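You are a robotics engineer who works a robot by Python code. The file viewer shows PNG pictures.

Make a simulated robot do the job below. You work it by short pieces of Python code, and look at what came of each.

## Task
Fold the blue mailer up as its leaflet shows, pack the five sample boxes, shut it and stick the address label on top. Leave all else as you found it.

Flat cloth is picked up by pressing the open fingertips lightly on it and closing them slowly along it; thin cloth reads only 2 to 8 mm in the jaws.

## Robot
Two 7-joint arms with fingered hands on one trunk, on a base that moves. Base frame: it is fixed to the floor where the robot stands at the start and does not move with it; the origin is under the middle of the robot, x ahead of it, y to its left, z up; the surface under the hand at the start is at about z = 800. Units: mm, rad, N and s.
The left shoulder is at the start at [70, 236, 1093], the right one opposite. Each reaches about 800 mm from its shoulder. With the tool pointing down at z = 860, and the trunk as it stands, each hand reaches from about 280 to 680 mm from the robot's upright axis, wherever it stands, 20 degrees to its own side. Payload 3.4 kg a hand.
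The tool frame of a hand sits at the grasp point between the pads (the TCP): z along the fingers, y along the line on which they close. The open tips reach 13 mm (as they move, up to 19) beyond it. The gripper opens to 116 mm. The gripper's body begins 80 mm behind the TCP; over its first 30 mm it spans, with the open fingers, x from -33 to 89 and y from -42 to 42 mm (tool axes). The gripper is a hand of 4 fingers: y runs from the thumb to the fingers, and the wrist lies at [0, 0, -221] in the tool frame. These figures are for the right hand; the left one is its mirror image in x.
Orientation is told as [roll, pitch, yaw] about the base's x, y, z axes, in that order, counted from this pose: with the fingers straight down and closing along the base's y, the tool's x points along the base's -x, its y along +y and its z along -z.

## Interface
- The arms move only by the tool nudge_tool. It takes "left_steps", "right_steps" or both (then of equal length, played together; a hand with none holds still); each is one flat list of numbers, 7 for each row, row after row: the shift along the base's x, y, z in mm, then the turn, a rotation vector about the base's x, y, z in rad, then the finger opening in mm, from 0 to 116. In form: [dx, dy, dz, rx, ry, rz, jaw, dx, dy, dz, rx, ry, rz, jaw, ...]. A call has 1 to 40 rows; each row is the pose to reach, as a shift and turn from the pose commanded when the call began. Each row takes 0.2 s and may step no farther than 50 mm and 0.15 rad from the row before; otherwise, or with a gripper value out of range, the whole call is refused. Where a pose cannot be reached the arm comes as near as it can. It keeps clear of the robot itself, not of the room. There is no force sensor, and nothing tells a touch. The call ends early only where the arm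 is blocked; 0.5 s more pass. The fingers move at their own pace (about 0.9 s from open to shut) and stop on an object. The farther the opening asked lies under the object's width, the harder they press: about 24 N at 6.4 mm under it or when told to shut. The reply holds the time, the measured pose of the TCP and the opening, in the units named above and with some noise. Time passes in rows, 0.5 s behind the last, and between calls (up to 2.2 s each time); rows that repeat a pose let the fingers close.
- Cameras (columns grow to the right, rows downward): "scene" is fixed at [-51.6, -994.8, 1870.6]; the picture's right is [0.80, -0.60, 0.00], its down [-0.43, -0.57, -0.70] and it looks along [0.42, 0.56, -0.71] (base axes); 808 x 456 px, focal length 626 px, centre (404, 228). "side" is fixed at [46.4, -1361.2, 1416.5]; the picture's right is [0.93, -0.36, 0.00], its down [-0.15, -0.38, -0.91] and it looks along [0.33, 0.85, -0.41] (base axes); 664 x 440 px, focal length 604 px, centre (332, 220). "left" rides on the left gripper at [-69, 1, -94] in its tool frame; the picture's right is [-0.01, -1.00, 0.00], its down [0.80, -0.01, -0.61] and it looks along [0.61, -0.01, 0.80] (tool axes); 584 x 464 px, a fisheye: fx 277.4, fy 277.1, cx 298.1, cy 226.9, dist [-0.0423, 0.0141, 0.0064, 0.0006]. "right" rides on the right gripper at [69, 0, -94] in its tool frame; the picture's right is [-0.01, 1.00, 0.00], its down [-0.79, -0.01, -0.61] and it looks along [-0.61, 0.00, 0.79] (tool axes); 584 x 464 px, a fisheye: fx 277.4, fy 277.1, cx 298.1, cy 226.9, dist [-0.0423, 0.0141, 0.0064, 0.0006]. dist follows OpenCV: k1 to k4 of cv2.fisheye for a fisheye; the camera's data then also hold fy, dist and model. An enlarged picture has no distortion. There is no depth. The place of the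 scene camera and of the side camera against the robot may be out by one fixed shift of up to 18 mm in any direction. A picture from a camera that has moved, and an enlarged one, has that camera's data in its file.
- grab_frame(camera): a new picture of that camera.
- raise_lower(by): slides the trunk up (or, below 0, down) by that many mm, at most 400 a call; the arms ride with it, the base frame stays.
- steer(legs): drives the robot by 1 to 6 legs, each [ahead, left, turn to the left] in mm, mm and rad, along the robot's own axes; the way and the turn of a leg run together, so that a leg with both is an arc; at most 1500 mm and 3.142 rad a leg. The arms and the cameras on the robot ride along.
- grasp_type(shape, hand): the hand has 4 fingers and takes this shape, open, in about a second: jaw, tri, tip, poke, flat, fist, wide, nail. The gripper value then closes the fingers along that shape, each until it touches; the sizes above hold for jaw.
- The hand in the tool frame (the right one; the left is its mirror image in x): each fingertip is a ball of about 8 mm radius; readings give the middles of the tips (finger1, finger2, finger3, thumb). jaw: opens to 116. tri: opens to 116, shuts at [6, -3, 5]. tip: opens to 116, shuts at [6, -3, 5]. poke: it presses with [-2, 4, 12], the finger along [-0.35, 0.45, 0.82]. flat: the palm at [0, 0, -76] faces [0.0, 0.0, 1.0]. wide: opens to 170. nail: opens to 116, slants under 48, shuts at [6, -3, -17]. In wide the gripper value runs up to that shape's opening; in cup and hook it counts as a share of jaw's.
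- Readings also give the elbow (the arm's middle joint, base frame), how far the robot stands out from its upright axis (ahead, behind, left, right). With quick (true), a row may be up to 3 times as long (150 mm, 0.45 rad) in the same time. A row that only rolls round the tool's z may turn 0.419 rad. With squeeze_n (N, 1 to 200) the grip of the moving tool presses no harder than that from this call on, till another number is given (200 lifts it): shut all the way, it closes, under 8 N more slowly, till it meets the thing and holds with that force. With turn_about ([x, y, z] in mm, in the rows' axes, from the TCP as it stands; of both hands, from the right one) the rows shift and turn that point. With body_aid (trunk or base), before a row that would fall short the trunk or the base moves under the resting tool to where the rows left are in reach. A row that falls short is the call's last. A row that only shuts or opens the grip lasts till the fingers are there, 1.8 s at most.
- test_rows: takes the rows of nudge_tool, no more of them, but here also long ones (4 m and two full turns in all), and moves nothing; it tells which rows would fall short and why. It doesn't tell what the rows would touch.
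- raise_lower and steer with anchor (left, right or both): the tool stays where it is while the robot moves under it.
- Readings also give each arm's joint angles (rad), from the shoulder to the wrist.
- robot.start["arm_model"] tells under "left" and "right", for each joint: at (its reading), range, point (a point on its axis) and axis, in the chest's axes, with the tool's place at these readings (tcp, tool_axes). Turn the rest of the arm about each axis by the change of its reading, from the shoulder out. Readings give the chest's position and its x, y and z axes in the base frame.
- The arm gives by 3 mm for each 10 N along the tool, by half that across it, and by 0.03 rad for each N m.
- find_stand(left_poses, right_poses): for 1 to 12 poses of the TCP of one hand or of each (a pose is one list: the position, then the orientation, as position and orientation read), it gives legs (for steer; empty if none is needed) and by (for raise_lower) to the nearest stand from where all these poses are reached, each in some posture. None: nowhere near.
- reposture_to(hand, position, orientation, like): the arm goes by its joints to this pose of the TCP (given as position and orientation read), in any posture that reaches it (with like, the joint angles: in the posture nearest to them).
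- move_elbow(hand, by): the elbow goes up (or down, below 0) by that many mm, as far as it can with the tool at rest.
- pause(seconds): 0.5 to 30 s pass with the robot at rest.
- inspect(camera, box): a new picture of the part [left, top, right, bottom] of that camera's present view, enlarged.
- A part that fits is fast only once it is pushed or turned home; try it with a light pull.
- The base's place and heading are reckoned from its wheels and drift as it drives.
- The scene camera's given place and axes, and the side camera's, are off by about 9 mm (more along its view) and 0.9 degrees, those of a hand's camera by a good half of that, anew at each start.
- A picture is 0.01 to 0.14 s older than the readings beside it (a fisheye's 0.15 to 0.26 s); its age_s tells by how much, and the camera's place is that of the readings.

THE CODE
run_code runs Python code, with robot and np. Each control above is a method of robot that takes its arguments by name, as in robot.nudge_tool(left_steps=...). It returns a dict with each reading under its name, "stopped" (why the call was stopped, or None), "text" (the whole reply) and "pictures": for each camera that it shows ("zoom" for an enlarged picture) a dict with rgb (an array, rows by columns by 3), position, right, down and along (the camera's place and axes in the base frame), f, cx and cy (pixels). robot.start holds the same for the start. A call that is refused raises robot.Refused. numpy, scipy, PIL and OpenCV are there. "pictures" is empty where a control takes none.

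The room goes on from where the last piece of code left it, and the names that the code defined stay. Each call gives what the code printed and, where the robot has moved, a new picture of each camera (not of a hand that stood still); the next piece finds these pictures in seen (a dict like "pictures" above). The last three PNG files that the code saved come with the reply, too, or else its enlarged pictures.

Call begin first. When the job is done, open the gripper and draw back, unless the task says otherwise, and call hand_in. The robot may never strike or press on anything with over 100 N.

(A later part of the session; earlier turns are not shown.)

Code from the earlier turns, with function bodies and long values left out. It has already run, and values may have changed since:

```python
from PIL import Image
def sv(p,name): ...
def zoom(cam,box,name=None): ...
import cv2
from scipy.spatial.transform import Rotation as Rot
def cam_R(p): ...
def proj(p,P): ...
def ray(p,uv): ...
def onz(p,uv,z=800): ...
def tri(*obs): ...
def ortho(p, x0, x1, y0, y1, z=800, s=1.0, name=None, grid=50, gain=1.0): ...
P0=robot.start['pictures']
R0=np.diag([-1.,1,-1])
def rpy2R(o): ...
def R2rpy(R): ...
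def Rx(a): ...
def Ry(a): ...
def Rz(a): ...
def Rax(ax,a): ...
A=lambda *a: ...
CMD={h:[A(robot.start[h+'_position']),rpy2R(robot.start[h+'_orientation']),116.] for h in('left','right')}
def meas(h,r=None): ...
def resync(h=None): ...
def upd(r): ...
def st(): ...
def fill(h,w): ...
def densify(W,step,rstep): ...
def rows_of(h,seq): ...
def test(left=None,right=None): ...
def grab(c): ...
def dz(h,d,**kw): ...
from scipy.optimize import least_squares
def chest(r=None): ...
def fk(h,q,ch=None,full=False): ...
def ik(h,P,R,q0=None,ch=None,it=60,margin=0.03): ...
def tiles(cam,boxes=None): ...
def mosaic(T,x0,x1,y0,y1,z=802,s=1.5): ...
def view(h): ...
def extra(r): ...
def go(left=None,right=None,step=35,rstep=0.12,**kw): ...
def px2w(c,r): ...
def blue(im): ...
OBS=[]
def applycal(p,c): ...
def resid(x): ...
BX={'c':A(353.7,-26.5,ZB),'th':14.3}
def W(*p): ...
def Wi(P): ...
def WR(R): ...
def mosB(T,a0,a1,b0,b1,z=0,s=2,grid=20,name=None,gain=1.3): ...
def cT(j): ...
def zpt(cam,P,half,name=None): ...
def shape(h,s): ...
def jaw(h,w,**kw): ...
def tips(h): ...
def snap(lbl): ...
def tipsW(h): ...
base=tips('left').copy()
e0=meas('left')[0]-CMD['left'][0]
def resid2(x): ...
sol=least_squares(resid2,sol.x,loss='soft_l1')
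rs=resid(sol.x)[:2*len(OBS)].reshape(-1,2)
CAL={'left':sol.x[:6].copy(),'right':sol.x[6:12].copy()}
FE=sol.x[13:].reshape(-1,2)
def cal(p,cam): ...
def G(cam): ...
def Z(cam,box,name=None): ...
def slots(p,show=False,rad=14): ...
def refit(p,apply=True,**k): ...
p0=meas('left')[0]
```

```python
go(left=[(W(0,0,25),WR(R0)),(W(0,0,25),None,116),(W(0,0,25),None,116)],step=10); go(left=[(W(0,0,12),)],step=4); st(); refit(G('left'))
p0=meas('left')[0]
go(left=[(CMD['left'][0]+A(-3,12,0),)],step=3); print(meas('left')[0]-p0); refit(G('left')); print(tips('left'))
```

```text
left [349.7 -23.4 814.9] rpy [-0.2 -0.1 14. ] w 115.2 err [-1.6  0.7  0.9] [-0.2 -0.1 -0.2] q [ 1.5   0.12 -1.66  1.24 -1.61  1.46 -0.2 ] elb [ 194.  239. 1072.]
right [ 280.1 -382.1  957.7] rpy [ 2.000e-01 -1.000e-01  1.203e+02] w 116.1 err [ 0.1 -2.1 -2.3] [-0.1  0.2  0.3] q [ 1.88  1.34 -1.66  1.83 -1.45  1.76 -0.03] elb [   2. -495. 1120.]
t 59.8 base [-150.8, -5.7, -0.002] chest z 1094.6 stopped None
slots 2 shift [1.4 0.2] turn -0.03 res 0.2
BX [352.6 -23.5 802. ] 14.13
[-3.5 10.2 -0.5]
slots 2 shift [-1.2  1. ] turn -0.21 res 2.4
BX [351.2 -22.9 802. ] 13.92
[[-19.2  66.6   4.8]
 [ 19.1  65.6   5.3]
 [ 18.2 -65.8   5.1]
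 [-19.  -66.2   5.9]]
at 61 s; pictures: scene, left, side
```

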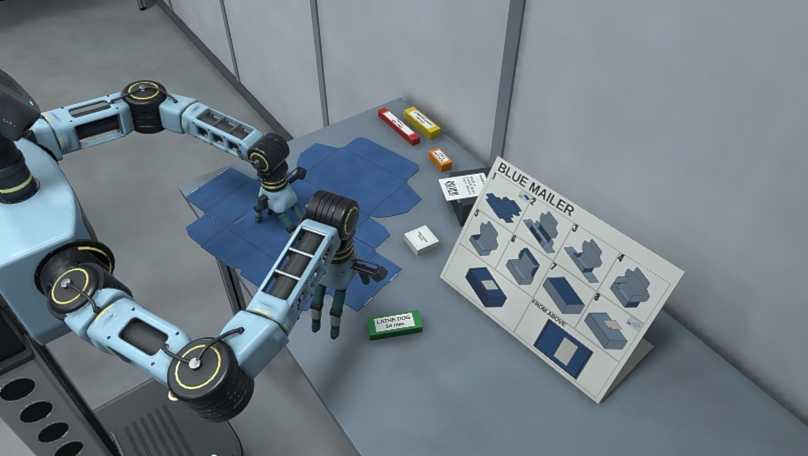

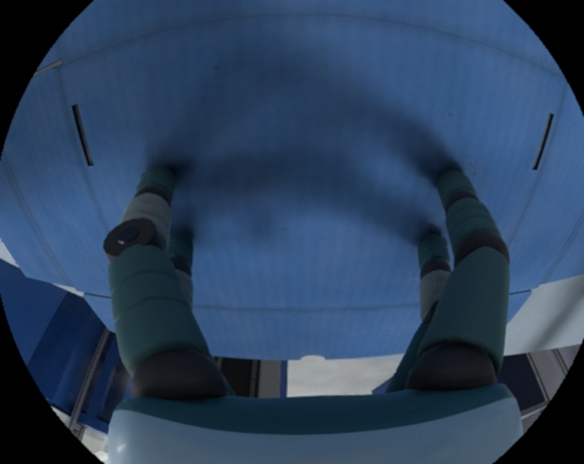

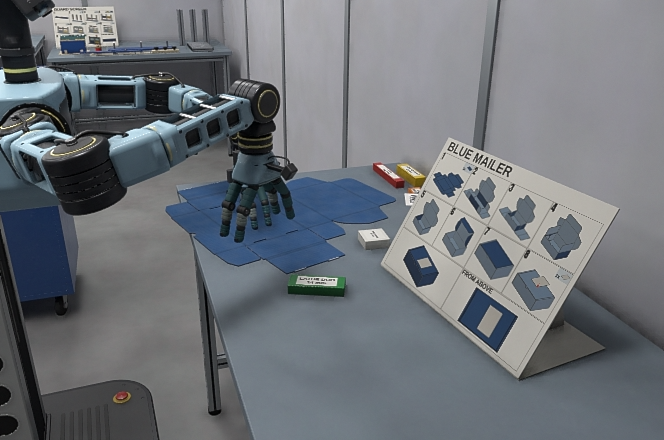

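```python
sav=dict(BX); BX.update(c=A(0,0,800),th=0)
mosB(cT(4)+cT(0),150,260,-340,320,s=1.5,name='a.png',grid=10*2); BX.update(sav)
def sync(h,n=3):
    ps=[];rs=[]
    for i in range(n):
        upd(robot.pause(seconds=0.5)); p,R=meas(h); ps.append(p); rs.append(R)
    CMD[h][0]=np.mean(ps,0); CMD[h][1]=Rot.from_matrix(np.array(rs)).mean().as_matrix()
go(left=[(W(0,0,110),)]); go(left=[(W(-130,190,120),WR(Rz(90)@R0),50)]); 
go(right=[(W(35,-45,110),WR(Rz(180)@R0))]); sync('left');sync('right'); go(right=[(W(35,-45,30),WR(Rz(180)@R0))]); refit(G('right')); st()
def pose_tip(Ptip,R,off): return A(Ptip)-R@A(off)
def fw(al,rho,phi,b=85,off=(0,33,5),gap=10):
    r=A(-np.cos(np.radians(al)),0,np.sin(np.radians(al))); n=A(-np.sin(np.radians(al)),0,-np.cos(np.radians(al)))
    R=WR(Ry(-phi)@Rz(90)@R0); return (pose_tip(W(*(A(-81.5,b,-1)+rho*r+gap*n)),R,off),R)
test(left=[fw(10,110,45),fw(-5,100,45),fw(-3,70,45),fw(30,64,30),fw(60,60,10),fw(90,58,0),fw(120,58,0)])
```

```text
slots 2 shift [1.3 1.9] turn 0.45 res 1.3
BX [352.  -20.7 802. ] 14.37
left [178.6 132.3 918.6] rpy [-2.000e-01  1.000e-01  1.039e+02] w 50.0 err [-0.1  0.   0. ] [ 0.  0. -0.] q [ 1.76  0.89 -1.56  2.34 -1.39  1.6   1.69] elb [ 109.  428. 1129.]
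right [394.2 -57.1 830.5] rpy [ 0.000e+00 -1.000e-01 -1.659e+02] w 116.1 err [-1.8  1.  -1.5] [-0.   0.1  0.2] q [ 1.59  0.27 -1.73  1.2  -1.5   1.44 -0.89] elb [ 188. -284. 1092.]
t 73.2 base [-150.8, -5.7, -0.002] chest z 1091.6 stopped None
every row is in reach
left fingertips at the last pose, as now bent (base frame): [[266.0, 64.0, 859.0], [276.0, 27.0, 859.0], [340.0, 43.0, 859.0], [330.0, 80.0, 859.0]]
at 73 s; pictures: scene, right, left, side, a.png
```

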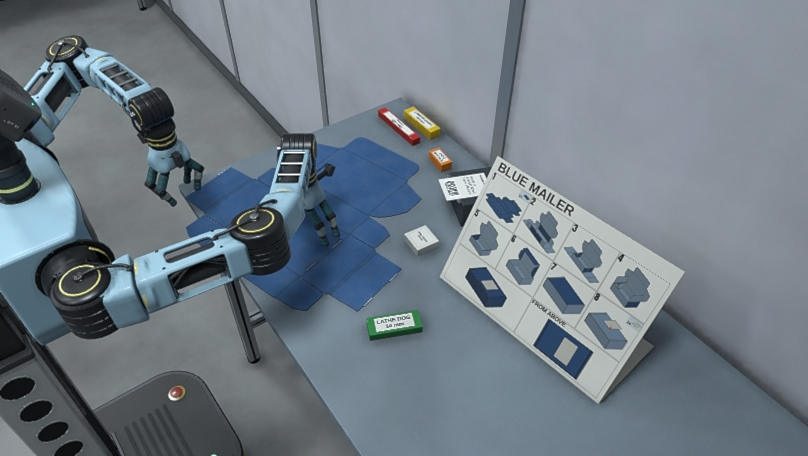

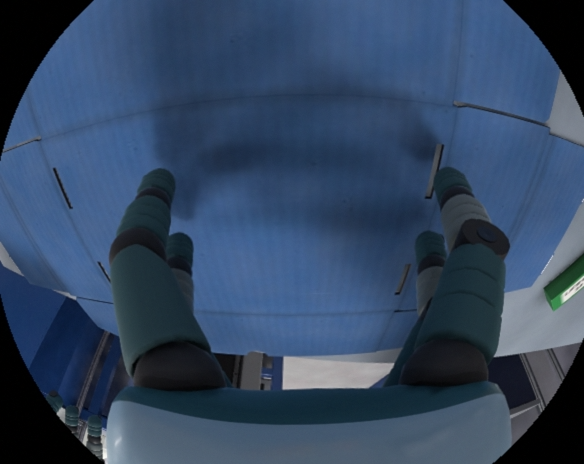

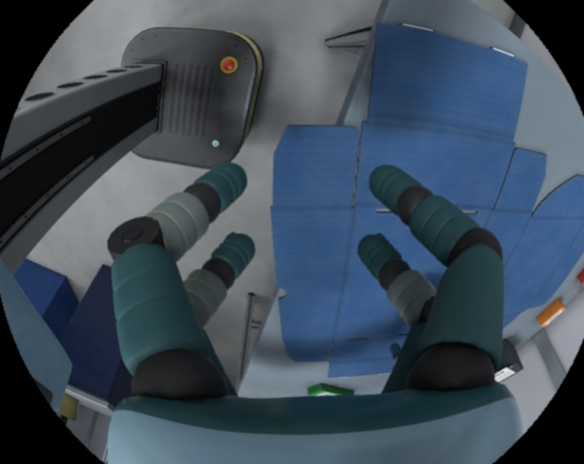

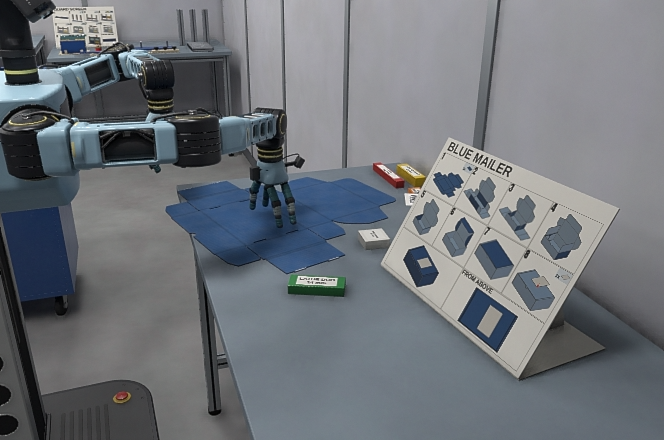

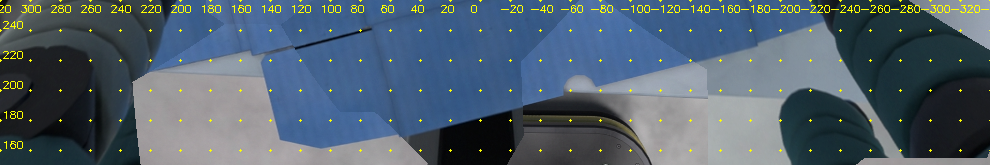

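```python
go(right=[(W(35,-45,11.5),WR(Rz(180)@R0))],step=5)
go(left=[fw(25,130,45,92),fw(-4,105,45,92)]); go(left=[fw(-3,70,45,92)],step=10); st(); print(np.round([Wi(t) for t in tipsW('left')],1))
pA=G('left'); sv(pA,'a.png')
go(left=[fw(a,70-a*0.15,45-a*0.45,92) for a in range(0,31,3)],step=10); st(); print(tips('left'),tips('right'))
```

```text
NOTE ["left hand out of reach, approached as far as the arm can: row 7 (row 7: the arm would meet the robot's body; short by 15.0 mm and 0.105 rad)"]
STOPPED None
left [202.4  34.9 813.8] rpy [-44.9   0.4 104.3] w 50.5 err [ 0.2 -1.  -0.4] [-0.4 -0.  -0. ] q [ 1.8  -0.01 -2.14  2.26 -2.2   1.66  2.64] elb [ 192.  208. 1141.]
right [397.7 -56.8 815.1] rpy [ 1.00e-01 -1.00e-01 -1.66e+02] w 113.7 err [ 0.6 -1.2  1.6] [-0.1  0.  -0.4] q [ 1.56  0.25 -1.74  1.17 -1.52  1.4  -0.9 ] elb [ 187. -280. 1085.]
t 79.5 base [-150.8, -5.7, -0.002] chest z 1094.9 stopped None
[[-152.2  109.7  -15.3]
 [-151.7   72.1  -14.1]
 [-105.6   72.3   32.3]
 [-105.1  110.6   31.8]]
left [214.1  38.4 845.7] rpy [-31.6   0.4 104.3] w 50.2 err [-1.  -0.8 -0.9] [-0.4 -0.2 -0.1] q [ 1.87  0.24 -1.98  2.28 -2.    1.49  2.34] elb [ 186.  279. 1164.]
right [398.  -55.2 816.6] rpy [ 0.000e+00  1.000e-01 -1.661e+02] w 115.6 err [0.9 0.4 3.1] [ 0.  -0.1 -0.5] q [ 1.56  0.24 -1.74  1.16 -1.52  1.41 -0.9 ] elb [ 190. -277. 1086.]
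t 82.3 base [-150.8, -5.7, -0.002] chest z 1093.8 stopped None
[[-18.9  32.8   3.9]
 [ 19.3  33.6   4.7]
 [ 18.8 -32.4   3.6]
 [-19.5 -32.7   4.1]] [[ 18.8  65.7   3.7]
 [-18.4  66.5   5.2]
 [-18.5 -66.3   4.7]
 [ 18.3 -65.8   5.6]]
at 82 s; pictures: scene, right, left, side, a.png
```

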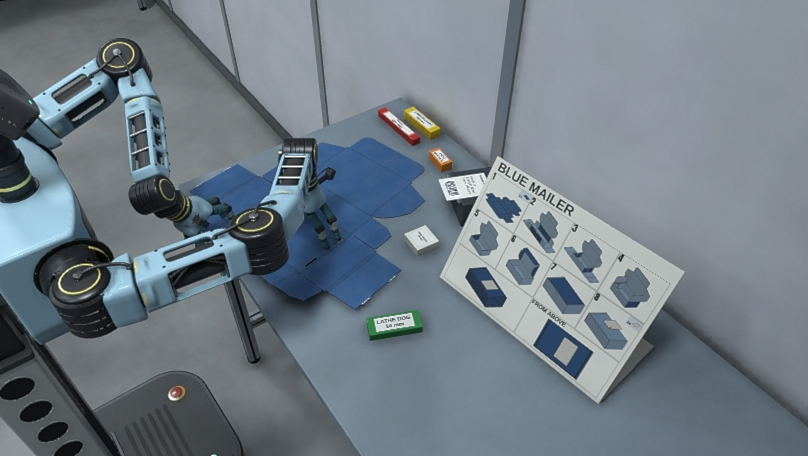

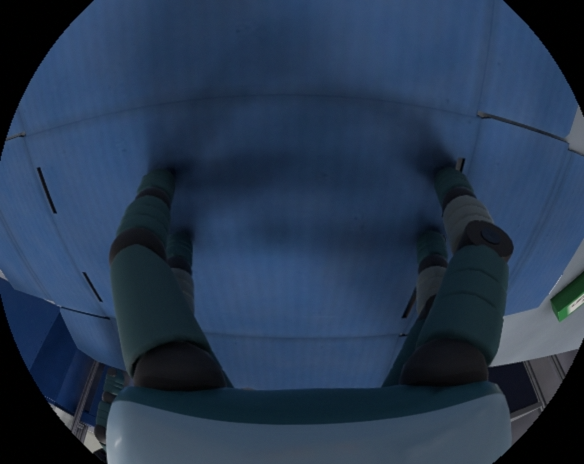

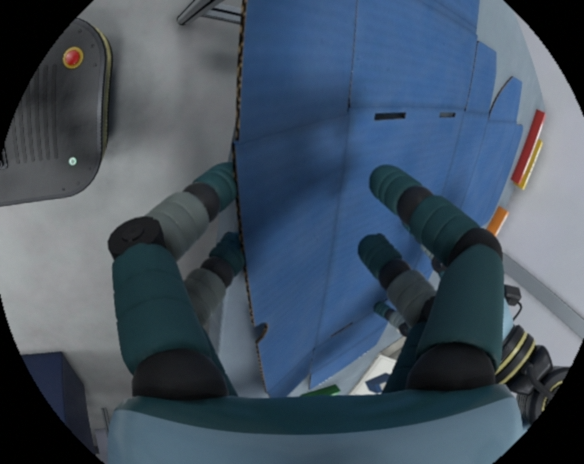

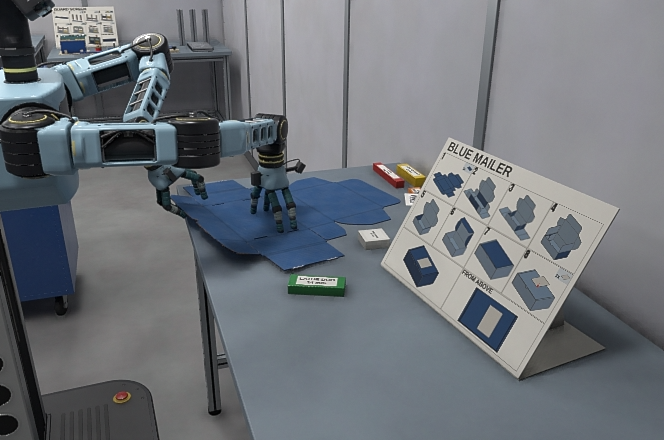

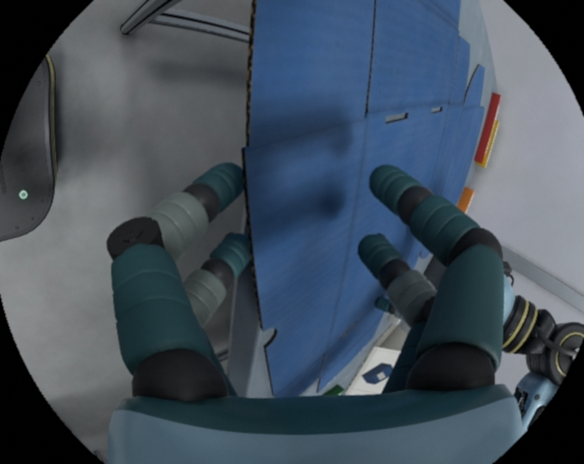

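```python
_go=go
class Short(Exception): pass
def go(*a,**k):
    if not _go(*a,**k): st(); raise Short('move ended early')
    return True
ANG0=dict(F=0,Bk=0,eFL=0,eFR=0,eBL=0,eBR=0,sL=0,sR=0,bL=0,bR=0,iL=0,iR=0,lid=0,tuck=0,wL=0,wR=0)
ANG=dict(ANG0)
def hinge(T,pt,ax,ang):
    R=Rax(ax,ang); M_=np.eye(4); M_[:3,:3]=R; M_[:3,3]=A(pt)-R@A(pt); return T@M_
def model(ang=None,T0=None):
    g=dict(ANG); g.update(ang or {}); T0=np.eye(4) if T0 is None else T0; out={}; Ts={}
    def add(n,T,poly): 
        P=np.array([[x,y,0,1] for x,y in poly],float); out[n]=(P@T.T)[:,:3]; Ts[n]=T
    add('base',T0,[(81.5,126),(81.5,-126),(-81.5,-126),(-81.5,126)])
    TF=hinge(T0,(-81.5,0,0),(0,1,0),g['F']); add('F',TF,[(-81.5,122.5),(-81.5,-122.5),(-159.5,-122.5),(-159.5,-10),(-149.5,0),(-159.5,10),(-159.5,122.5)])
    TB=hinge(T0,(81.5,0,0),(0,-1,0),g['Bk']); add('Bk',TB,[(81.5,122.5),(81.5,-122.5),(160,-122.5),(160,122.5)])
    TL=hinge(TB,(160,0,0),(0,-1,0),g['lid']); add('lid',TL,[(160,116),(160,-116),(321,-116),(321,116)])
    add('tuck',hinge(TL,(321,0,0),(0,-1,0),g['tuck']),[(321,112),(321,-112),(372,-112),(387.5,-105.5),(394,-90),(394,90),(387.5,105.5),(372,112)])
    for s,n in((1,'L'),(-1,'R')):
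        for T,sa,m in((TF,-1,'F'),(TB,1,'B')):
            add('e'+m+n,hinge(T,(0,s*122.5,0),(s,0,0),g['e'+m+n]),[(sa*a,s*b) for a,b in[(85,122.5),(85,196),(89,200.5),(142,200.5),(154.5,175),(157.5,122.5)]])
        T1=hinge(T0,(0,s*126,0),(s,0,0),g['s'+n]); add('s'+n,T1,[(83,s*126),(83,s*204.5),(-83,s*204.5),(-83,s*126)])
        T2=hinge(T1,(0,s*204.5,0),(s,0,0),g['b'+n]); add('b'+n,T2,[(79,s*204.5),(79,s*211),(-79,s*211),(-79,s*204.5)])
        T3=hinge(T2,(0,s*211,0),(s,0,0),g['i'+n]); add('i'+n,T3,[(a,s*b) for a,b in[(79,211),(76.5,287),(58,287),(57,290.5),(30,290.5),(29,287),(-29,287),(-30,290.5),(-57,290.5),(-58,287),(-76.5,287),(-79,211)]])
        add('w'+n,hinge(TL,(0,s*116,0),(s,0,0),g['w'+n]),[(a,s*b) for a,b in[(162,116),(164,127),(178,150),(202,169),(230,185.5),(290,185.5),(314,116)]])
        for sa in(1,-1): add('slot'+n+str(sa),T0,[(sa*26.5,s*117),(sa*60,s*117),(sa*60,s*121.5),(sa*26.5,s*121.5)])
    model.Ts=Ts
    return out
def toW(P): return np.asarray(P)@Rz(BX['th']).T+BX['c']
def overlay(p,name=None,ang=None,T0=None,s=1.0,only=None,gain=1.3):
    im=np.clip(np.asarray(p['rgb'])*gain,0,255).astype('uint8')
    if s!=1: im=cv2.resize(im,None,fx=s,fy=s,interpolation=cv2.INTER_CUBIC)
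    ov=im.copy()
    for n,P in model(ang,T0).items():
        if only and not any(n.startswith(o) for o in only): continue
        Q=np.vstack([np.linspace(P[i],P[(i+1)%len(P)],12) for i in range(len(P))]); uv=(proj(p,toW(Q))+0.5)*s-0.5
        ok=np.abs(uv).max(1)<4000
        for i in range(len(uv)-1):
            if ok[i] and ok[i+1]: cv2.line(ov,tuple((uv[i]*8).astype(int).tolist()),tuple((uv[i+1]*8).astype(int).tolist()),(255,255,0),1,cv2.LINE_AA,3)
    im=cv2.addWeighted(ov,0.6,im,0.4,0)
    if name: Image.fromarray(im).save(name)
    return im
# calibrate the fixed cameras on the start pictures
sav=dict(BX); BX.update(c=A(353.7,-26.5,802),th=14.3)
overlay(P0['scene'],'a.png',s=2); overlay(P0['side'],'b.png',s=2); BX.update(sav)
Image.fromarray(np.hstack([overlay(G('left'),ang={'F':30}),overlay(G('right'),ang={'F':30})])).save('c.png')
```

```text
at 82 s; pictures: a.png, b.png, c.png
```

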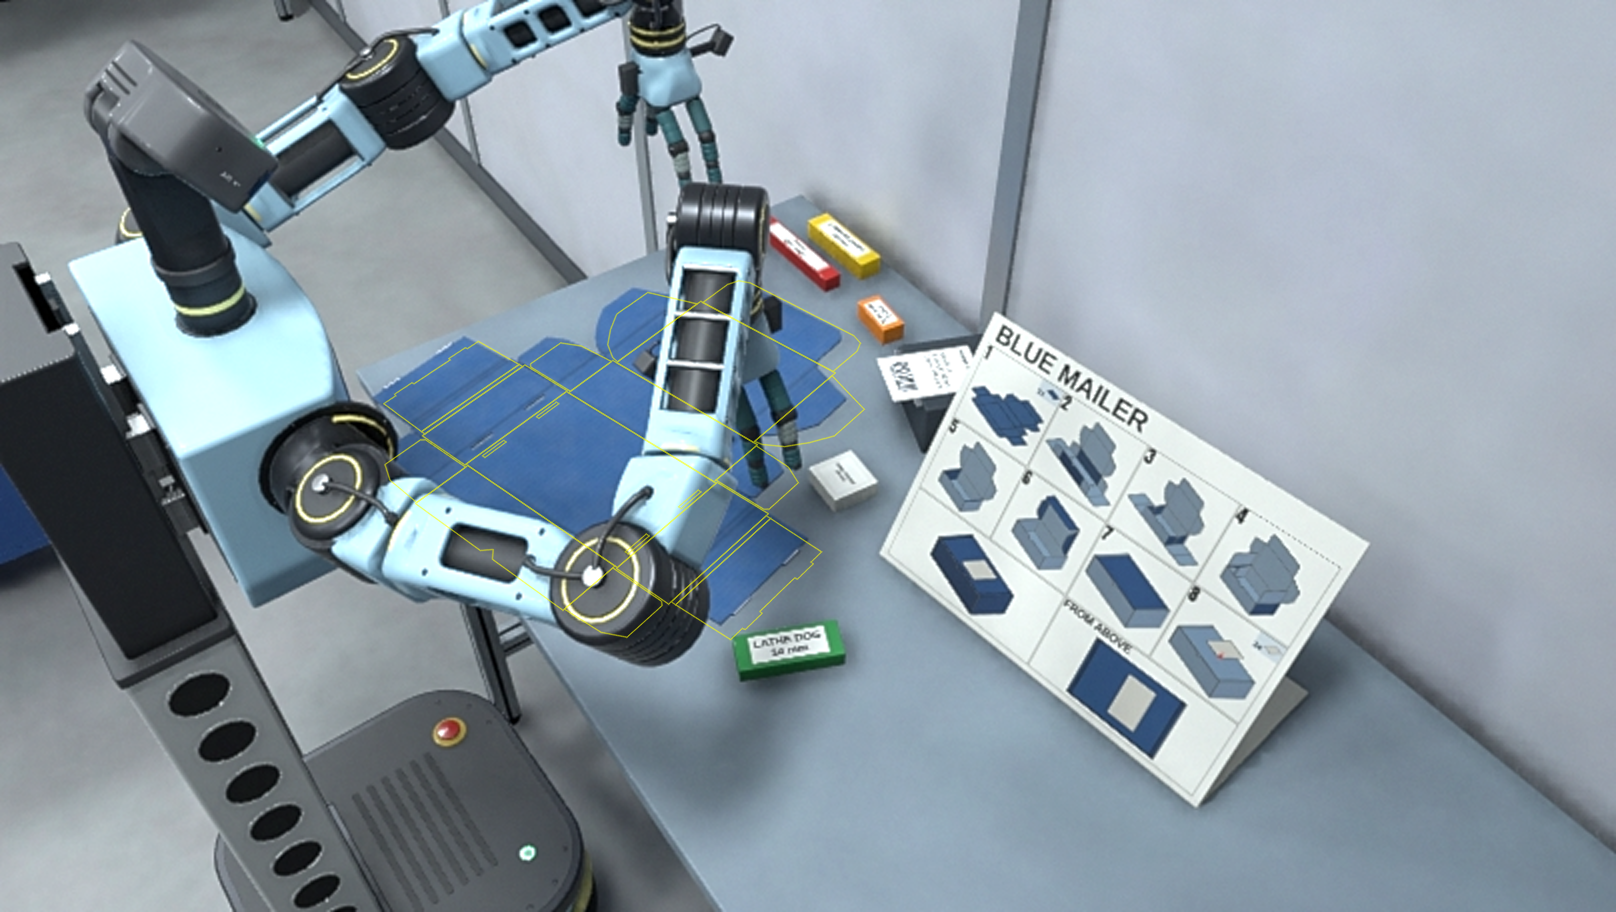

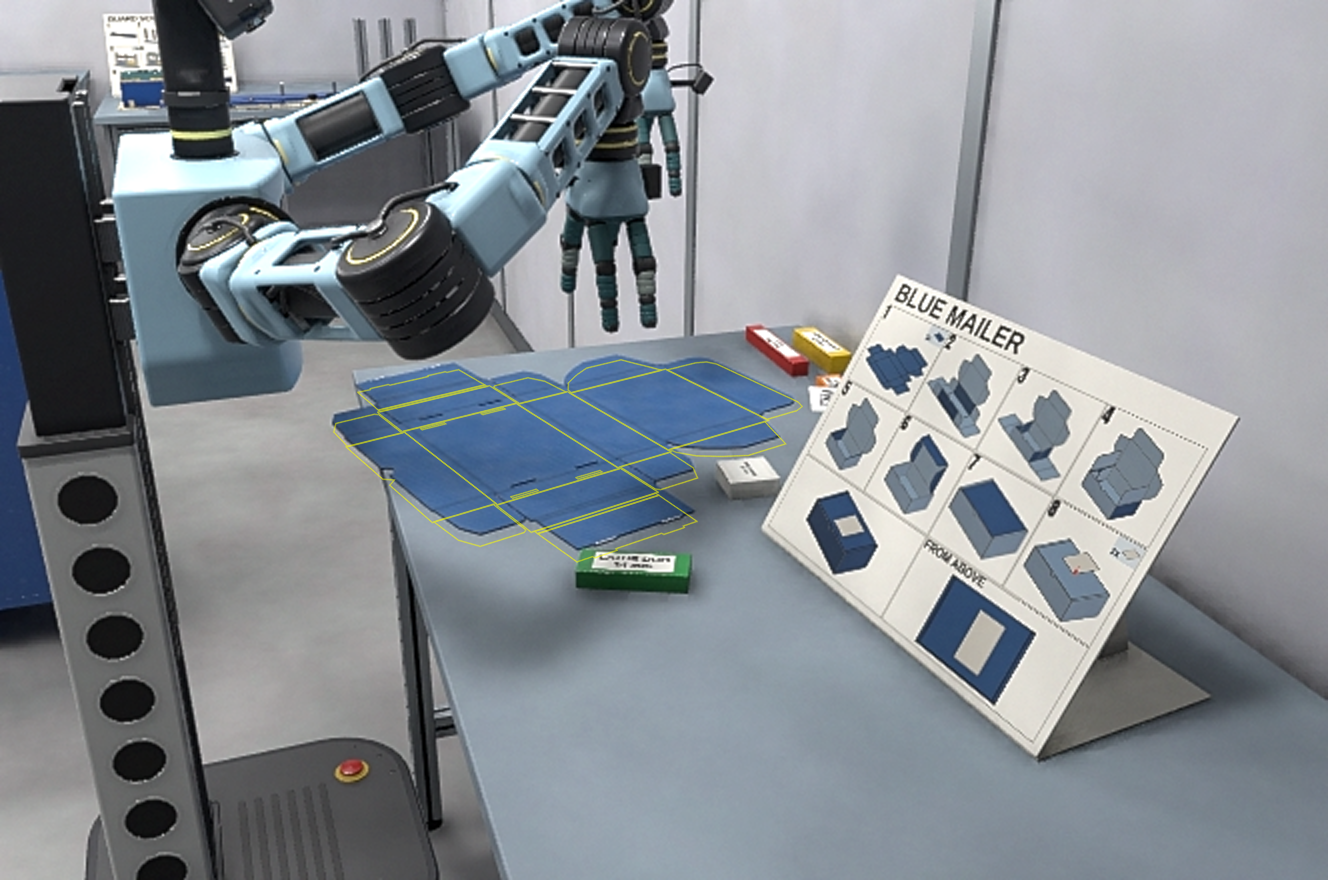

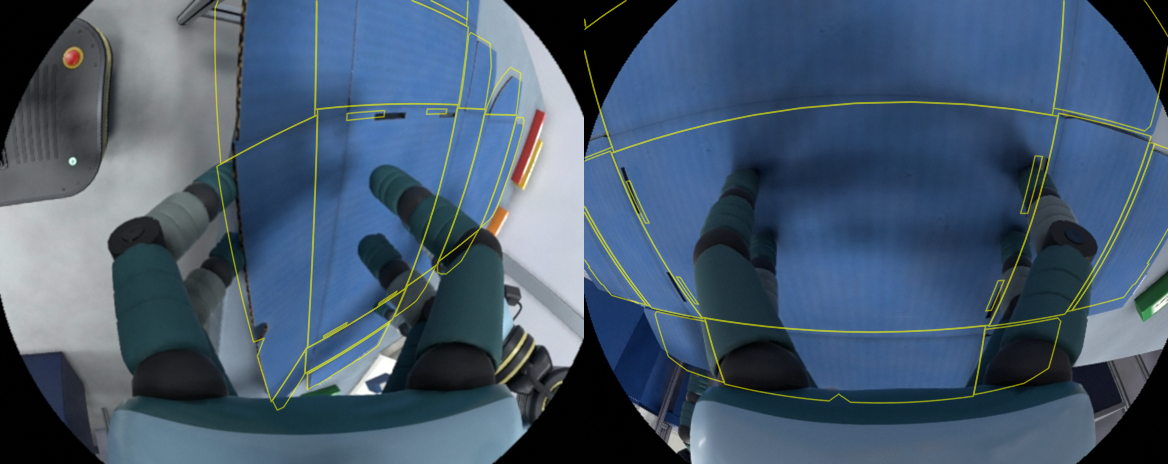

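```python
from scipy.ndimage import map_coordinates, distance_transform_edt
def bluemask(rgb):
    f=np.asarray(rgb).astype('float32'); return ((f[...,2]-f[...,0])/(f[...,2]+f[...,0]+8)>0.28)&(f[...,2]>f[...,1]*1.2)
sav=dict(BX); BX.update(c=A(353.7,-26.5,802),th=14.3)
pts={'scene':[((76.5,287),(467,337)),((-76.5,287),(375,404)),((154.5,175),(557,337)),((290,185.5),(635,288)),((230,185.5),(606,304)),((76.5,-287),(808,543)),((-76.5,-287),(720,624)),((290,-185.5),(847,401)),((230,-185.5),(814,427))],
 'side':[((76.5,287),(459,364)),((-76.5,287),(360,391)),((-142,200.5),(333,413)),((290,185.5),(616,355)),((76.5,-287),(693,511)),((-76.5,-287),(576,547)),((290,-185.5),(779,436)),((142,-200.5),(693,468)),((-154.5,-175),(478,533))]}
mm=model(ANG0); allp=np.vstack([np.vstack([np.linspace(P[i],P[(i+1)%len(P)],10) for i in range(len(P))]) for n,P in mm.items() if not n.startswith('slot')])
def inside(q): return any(cv2.pointPolygonTest(P[:,:2].astype('float32'),(float(q[0]),float(q[1])),True)>-1.5 for n,P in mm.items())
outl=np.array([q for q in allp if not all(inside(q[:2]+d) for d in(A(5,0),A(-5,0),A(0,5),A(0,-5)))])
for cam in('scene','side'):
    p=P0[cam]; Pw=toW(np.array([[a,b,0] for (a,b),_ in pts[cam]])); uv=(np.array([u for _,u in pts[cam]])+0.5)/2-0.5
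    pri=lambda c: np.r_[c[:3]/12,c[3:]/12]*0.5
    s1=least_squares(lambda c:np.r_[(proj(applycal(p,c),Pw)-uv).ravel(),pri(c)],np.zeros(6),loss='soft_l1')
    big=cv2.resize(np.asarray(p['rgb']),None,fx=4,fy=4,interpolation=cv2.INTER_CUBIC); m=bluemask(big); sd=(distance_transform_edt(m)-distance_transform_edt(~m))/4
    def rr(c):
        u=(proj(applycal(p,c),toW(outl))+0.5)*4-0.5; return np.r_[map_coordinates(sd,[u[:,1],u[:,0]],order=1)*0.5,pri(c),(proj(applycal(p,c),Pw)-uv).ravel()*0.5]
    s2=least_squares(rr,s1.x,loss='cauchy',f_scale=0.4,diff_step=None,x_scale=1.0); CAL[cam]=s2.x; print(cam,np.round(s1.x,1),np.round(s2.x,1),np.round(np.abs(proj(applycal(p,s2.x),Pw)-uv).max(),1))
BX.update(sav)
def ZB_(cam,P,half,name=None,**k):
    p=cal(zpt(cam,P,half),cam)
    if name: overlay(p,name,**k)
    return p
z1=ZB_('side',W(0,0,20),65,'a.png',ang={'F':30}); z2=ZB_('scene',W(30,0,20),100,'b.png',ang={'F':30})
```

```text
scene [ -0.   -2.  -31.9  -8.5  11.7  10.2] [ -7.   15.  -36.8   1.3  17.2   9.8] 5.4
side [ -6.2   7.3 -35.8  -1.4   6.9   3.7] [-12.2  25.2 -34.4   9.8  11.9  -5. ] 9.4
at 82 s; pictures: a.png, b.png
```

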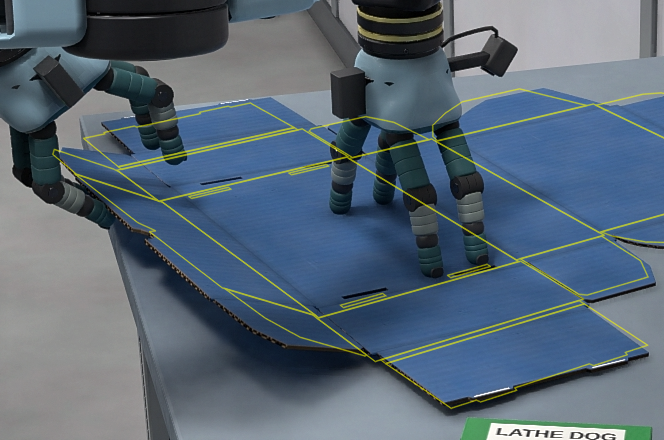

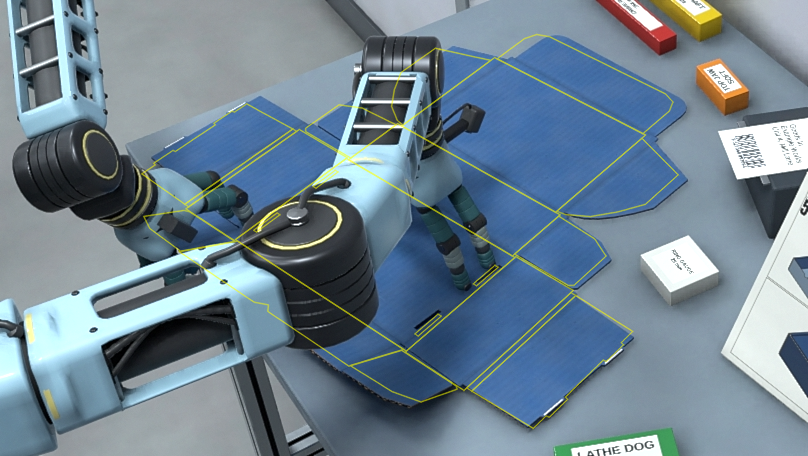

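```python
CAL['scene']=A(0,-2,-31.9,-8.5,11.7,10.2); CAL['side']=A(-6.2,7.3,-35.8,-1.4,6.9,3.7)
def T0of(x):
    T=np.eye(4); T[:3,:3]=Rz(x[2])@Ry(x[4])@Rx(x[5]); T[:3,3]=[x[0],x[1],x[3]]; return T
def fitpts(obs,free=(),pose=3,apply=True):
    # obs: (picture, panel, (a,b), (u,v))
    def un(x):
        ps=np.zeros(6); ps[:pose]=x[:pose]; return T0of(ps),dict(zip(free,x[pose:]))
    def rr(x):
        T0,g=un(x); model(g,T0); o=[]
        for p,n,ab,uv in obs:
            P=toW((model.Ts[n]@A(ab[0],ab[1],0,1))[:3]); d=ray(p,uv); v=P-A(p['position']); o+=list((v-d*(v@d))*min(1,400/np.linalg.norm(v)))
        return np.array(o)
    s=least_squares(rr,np.r_[np.zeros(pose),[ANG[k] for k in free]],loss='soft_l1'); T0,g=un(s.x)
    print('pose',np.round(s.x[:pose],1),{k:round(float(v),1) for k,v in g.items()},'res',np.round(np.linalg.norm(s.fun.reshape(-1,3),axis=1),1))
    if apply:
        ANG.update(g)
        if pose>=3: BX['c']=W(s.x[0],s.x[1],0); BX['th']+=s.x[2]; print('BX',np.round(BX['c'],1),round(BX['th'],2))
    return s.x
pl=G('left'); pr=G('right')
fitpts([(pl,'base',(-43.2,119.3),(390,116)),(pl,'base',(43.2,119.3),(447,115)),(pl,'F',(-159.5,122.5),(234,142)),(pl,'F',(-159.5,-122.5),(266,396)),(pl,'F',(-159.5,10),(257,341)),(pr,'base',(43.2,119.3),(47,190)),(pr,'base',(-43.2,119.3),(93,287)),(pr,'base',(83,-124),(481,116)),(pr,'base',(-83,-124),(403,335))],free=['F'],pose=6,apply=False)
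overlay(pA,'a.png')
```

```text
pose [ 6.7 -1.6 -2.6  5.5  2.6  0.1] {'F': 18.8} res [1.2 1.2 1.2 4.6 4.3 1.1 1.1 1.4 0.6]
at 82 s; pictures: a.png
```

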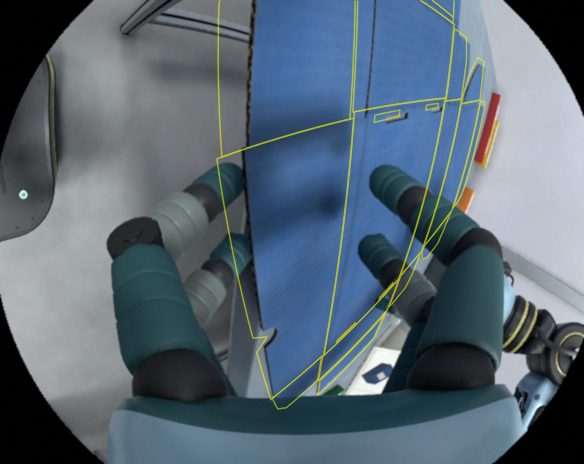

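```python
BX['c']=W(6.7,-1.6,0); BX['th']-=2.6
print(np.round([Wi(t) for t in tipsW('left')],1))
dz('right',(0,0,-1.5))
def fw(al,rho,phi,b=85,off=(0,33,5),gap=10,hz=-1):
    r=A(-np.cos(np.radians(al)),0,np.sin(np.radians(al))); n=A(-np.sin(np.radians(al)),0,-np.cos(np.radians(al)))
    R=WR(Ry(-phi)@Rz(90)@R0); return (pose_tip(W(*(A(-81.5,b,hz)+rho*r+gap*n)),R,off),R)
go(left=[fw(22,62,32,88,hz=7)],step=5)
go(left=[fw(a,60,max(0,32-(a-22)*0.5),88,hz=5) for a in range(25,91,5)],step=10); st()
z1=ZB_('side',W(0,0,20),65,'a.png',ang={'F':90})
```

```text
[[-156.4  104.9   23. ]
 [-155.    66.7   22.2]
 [ -99.4   69.9   57.8]
 [-100.6  108.2   57.2]]
left [283.   53.4 871. ] rpy [-1.000e-01  4.000e-01  1.018e+02] w 50.4 err [-0.7 -0.2 -1. ] [-0.4 -0.2  0. ] q [ 1.78  0.47 -1.81  1.8  -1.42  1.39  1.5 ] elb [ 173.  333. 1140.]
right [398.6 -54.9 815.5] rpy [ 1.00e-01  1.00e-01 -1.66e+02] w 115.2 err [1.5 0.7 3.5] [-0.1 -0.1 -0.4] q [ 1.56  0.24 -1.74  1.16 -1.52  1.4  -0.9 ] elb [ 188. -275. 1085.]
t 87.8 base [-150.8, -5.7, -0.002] chest z 1093.8 stopped None
at 88 s; pictures: scene, left, side, a.png
```

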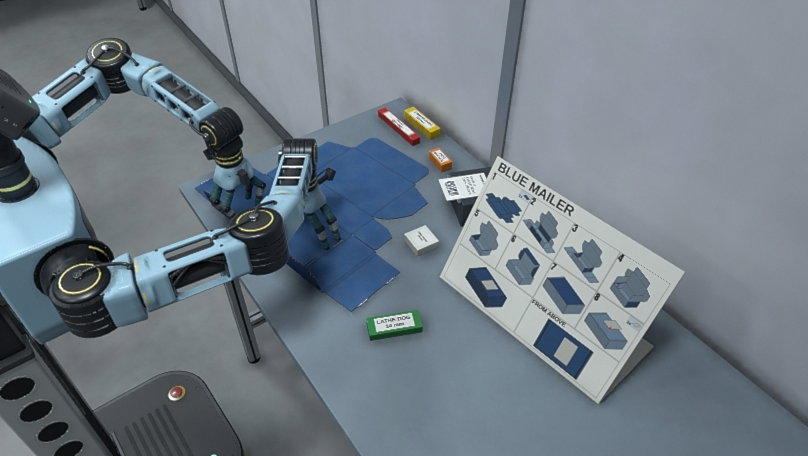

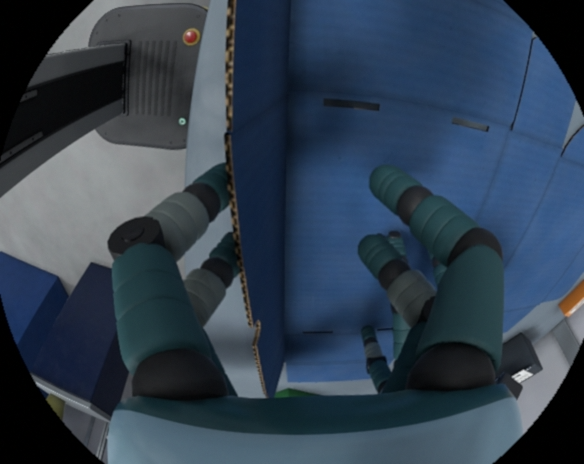

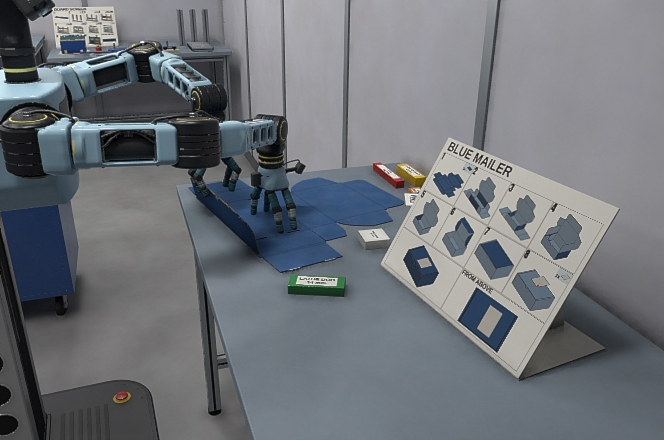

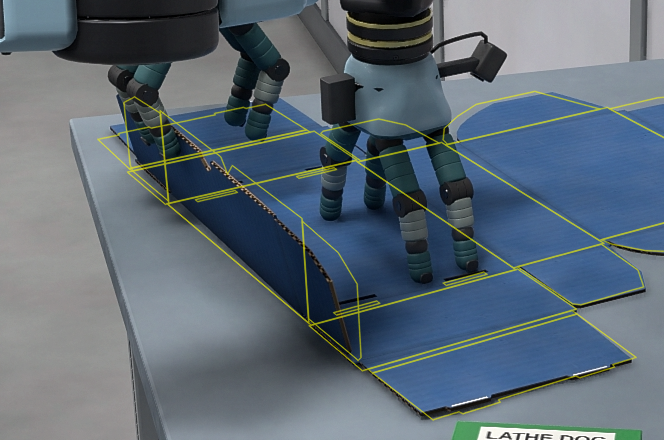

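```python
pl=G('left'); ANG['F']=80
fitpts([(pl,'base',(-43.2,119.3),(351,104)),(pl,'base',(43.2,119.3),(470,124)),(pl,'F',(-159.5,122.5),(228,134)),(pl,'F',(-159.5,-122.5),(264,393)),(pl,'base',(-43.2,-119.3),(318,332)),(pl,'base',(83,124),(513,129))],free=['F'],pose=6)
print(np.round([Wi(t) for t in tipsW('left')],1))
go(left=[fw(a,60,0,88,hz=3) for a in (70,60,50,45)],step=10); upd(robot.pause(seconds=1))
```

```text
pose [ 9.3  0.9 -2.1  1.9 -1.   0.1] {'F': 78.6} res [0.3 1.1 0.9 0.6 0.4 1.1]
BX [367.8 -17.8 802. ] 9.62
[[-106.6  101.5   64.3]
 [-104.6   63.4   64. ]
 [ -38.6   66.8   65.6]
 [ -39.8  105.1   64.8]]
at 91 s; pictures: scene, left, side
```

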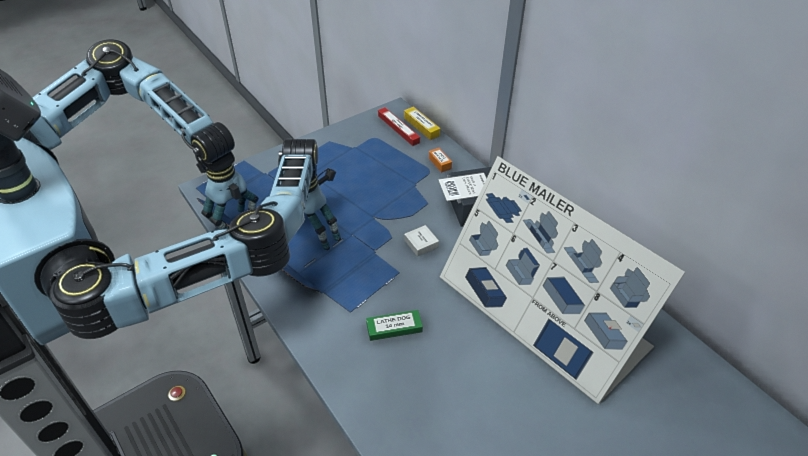

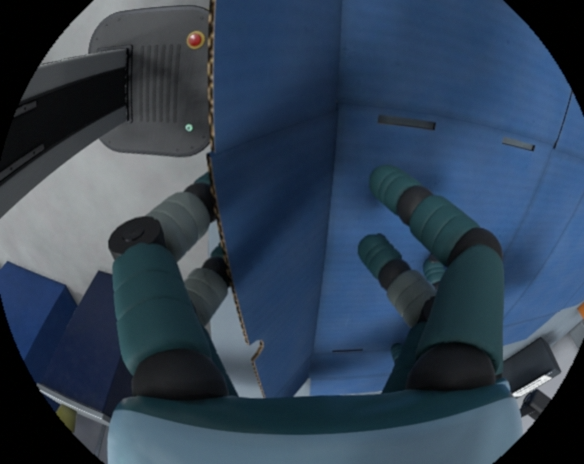

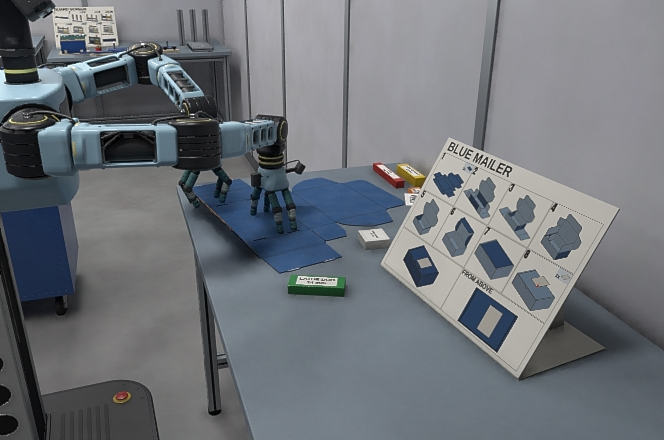

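```python
go(left=[fw(35,64,20,88),fw(22,72,35,88)],step=10); upd(robot.pause(seconds=1)); pl=G('left')
Image.fromarray(np.hstack([overlay(pl,ang={'F':a},only=['F','slot','base']) for a in(35,50)])).save('a.png')
```

```text
at 94 s; pictures: scene, left, side, a.png
```

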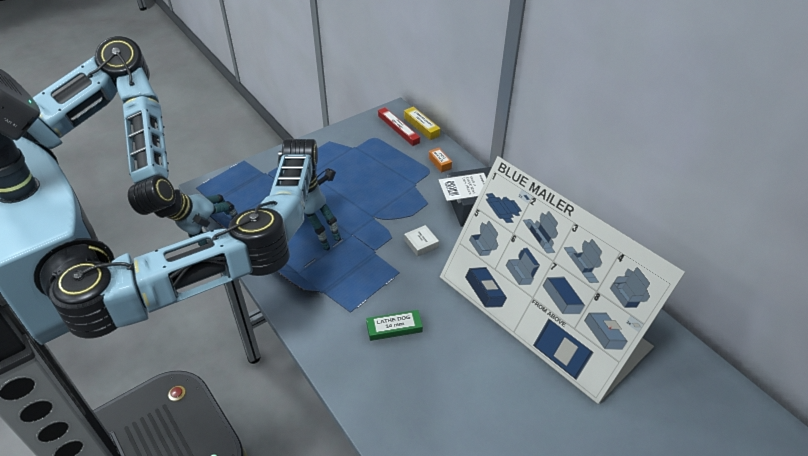

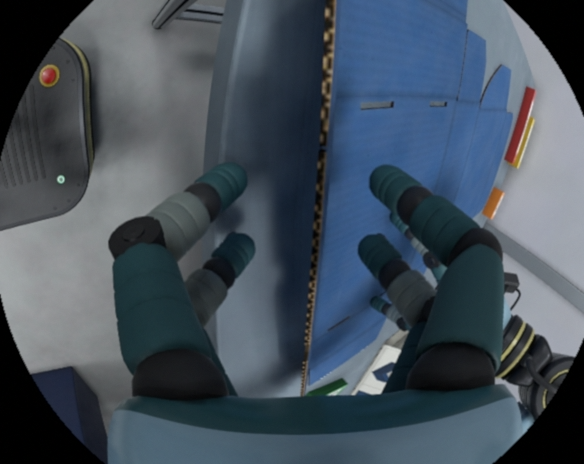

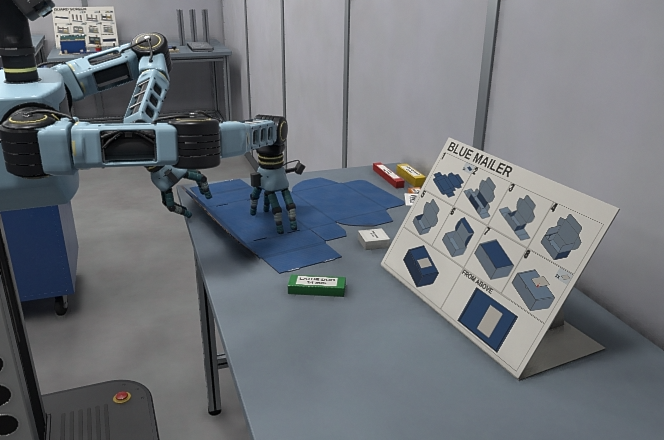

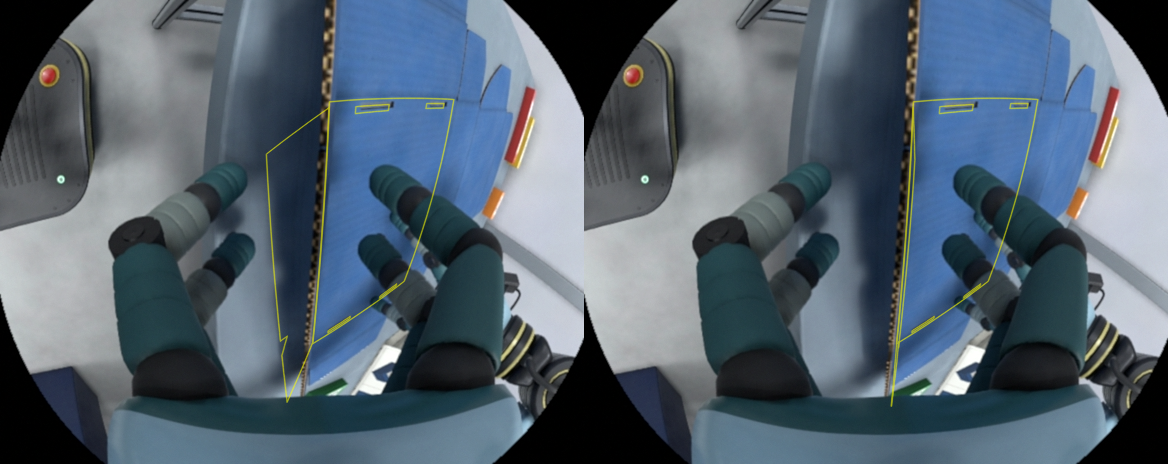

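```python
BX['c']=W(2.5,1,0)
dz('right',(0,0,-2.5))
go(left=[fw(35,66,30,74),fw(48,63,22,74)]+[fw(a,62,max(0,22-(a-48)*0.5),74,hz=1) for a in range(55,121,5)],step=12); st()
```

```text
left [330.3  51.7 866.3] rpy [ 0.   0.2 99.6] w 50.0 err [-1.7 -0.5 -0.4] [-0.2 -0.  -0. ] q [ 1.74  0.39 -1.81  1.57 -1.41  1.4   1.31] elb [ 178.  315. 1136.]
right [396.3 -55.7 814.5] rpy [  -0.2    0.2 -165.6] w 115.3 err [-0.8 -0.1  5. ] [ 0.3 -0.2 -0. ] q [ 1.55  0.25 -1.74  1.17 -1.52  1.4  -0.9 ] elb [ 190. -279. 1087.]
t 98.3 base [-150.8, -5.7, -0.002] chest z 1095.0 stopped None
at 98 s; pictures: scene, left, side
```

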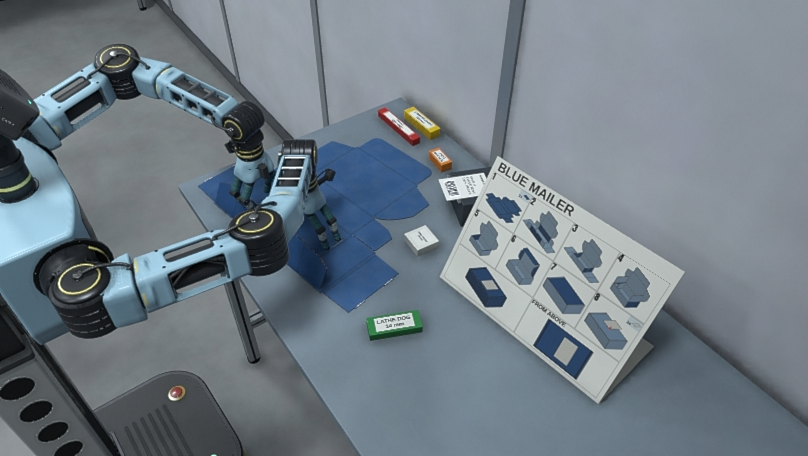

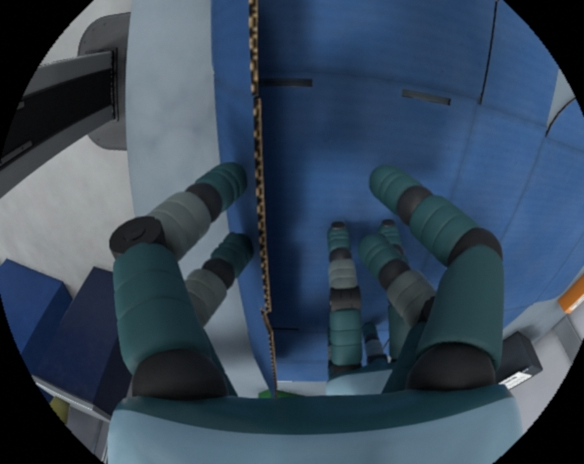

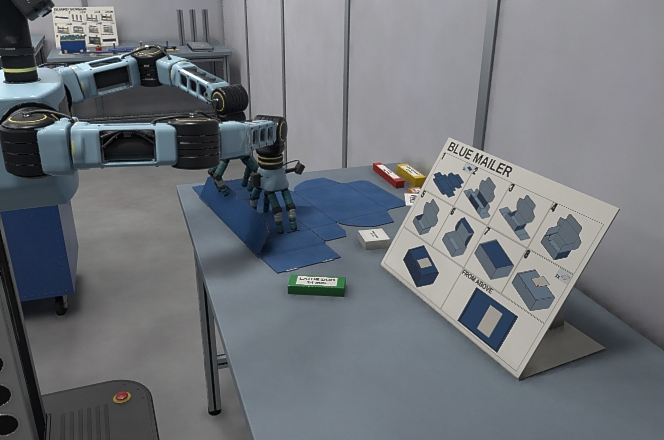

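```python
pl=G('left'); ANG['F']=115
fitpts([(pl,'base',(-26.5,119.3),(312,83)),(pl,'base',(43.2,119.3),(426,97)),(pl,'F',(-159.5,122.5),(259,99)),(pl,'F',(-159.5,10),(267,312)),(pl,'base',(-26.5,-119.3),(298,329)),(pl,'base',(83,124),(482,103))],free=['F'],pose=3)
go(left=[fw(a,62,0,74,hz=1) for a in (105,90,75)]+[fw(60,64,10,74)],step=12); upd(robot.pause(seconds=1)); pl=G('left')
Image.fromarray(np.hstack([overlay(pl,ang={'F':a},only=['F','slot','base']) for a in(75,85)])).save('a.png')
```

```text
pose [ 1.   0.3 -2.1] {'F': 116.2} res [0.5 0.6 1.1 1.  0.5 2.4]
BX [371.1 -16.  802. ] 7.51
at 102 s; pictures: scene, left, side, a.png
```

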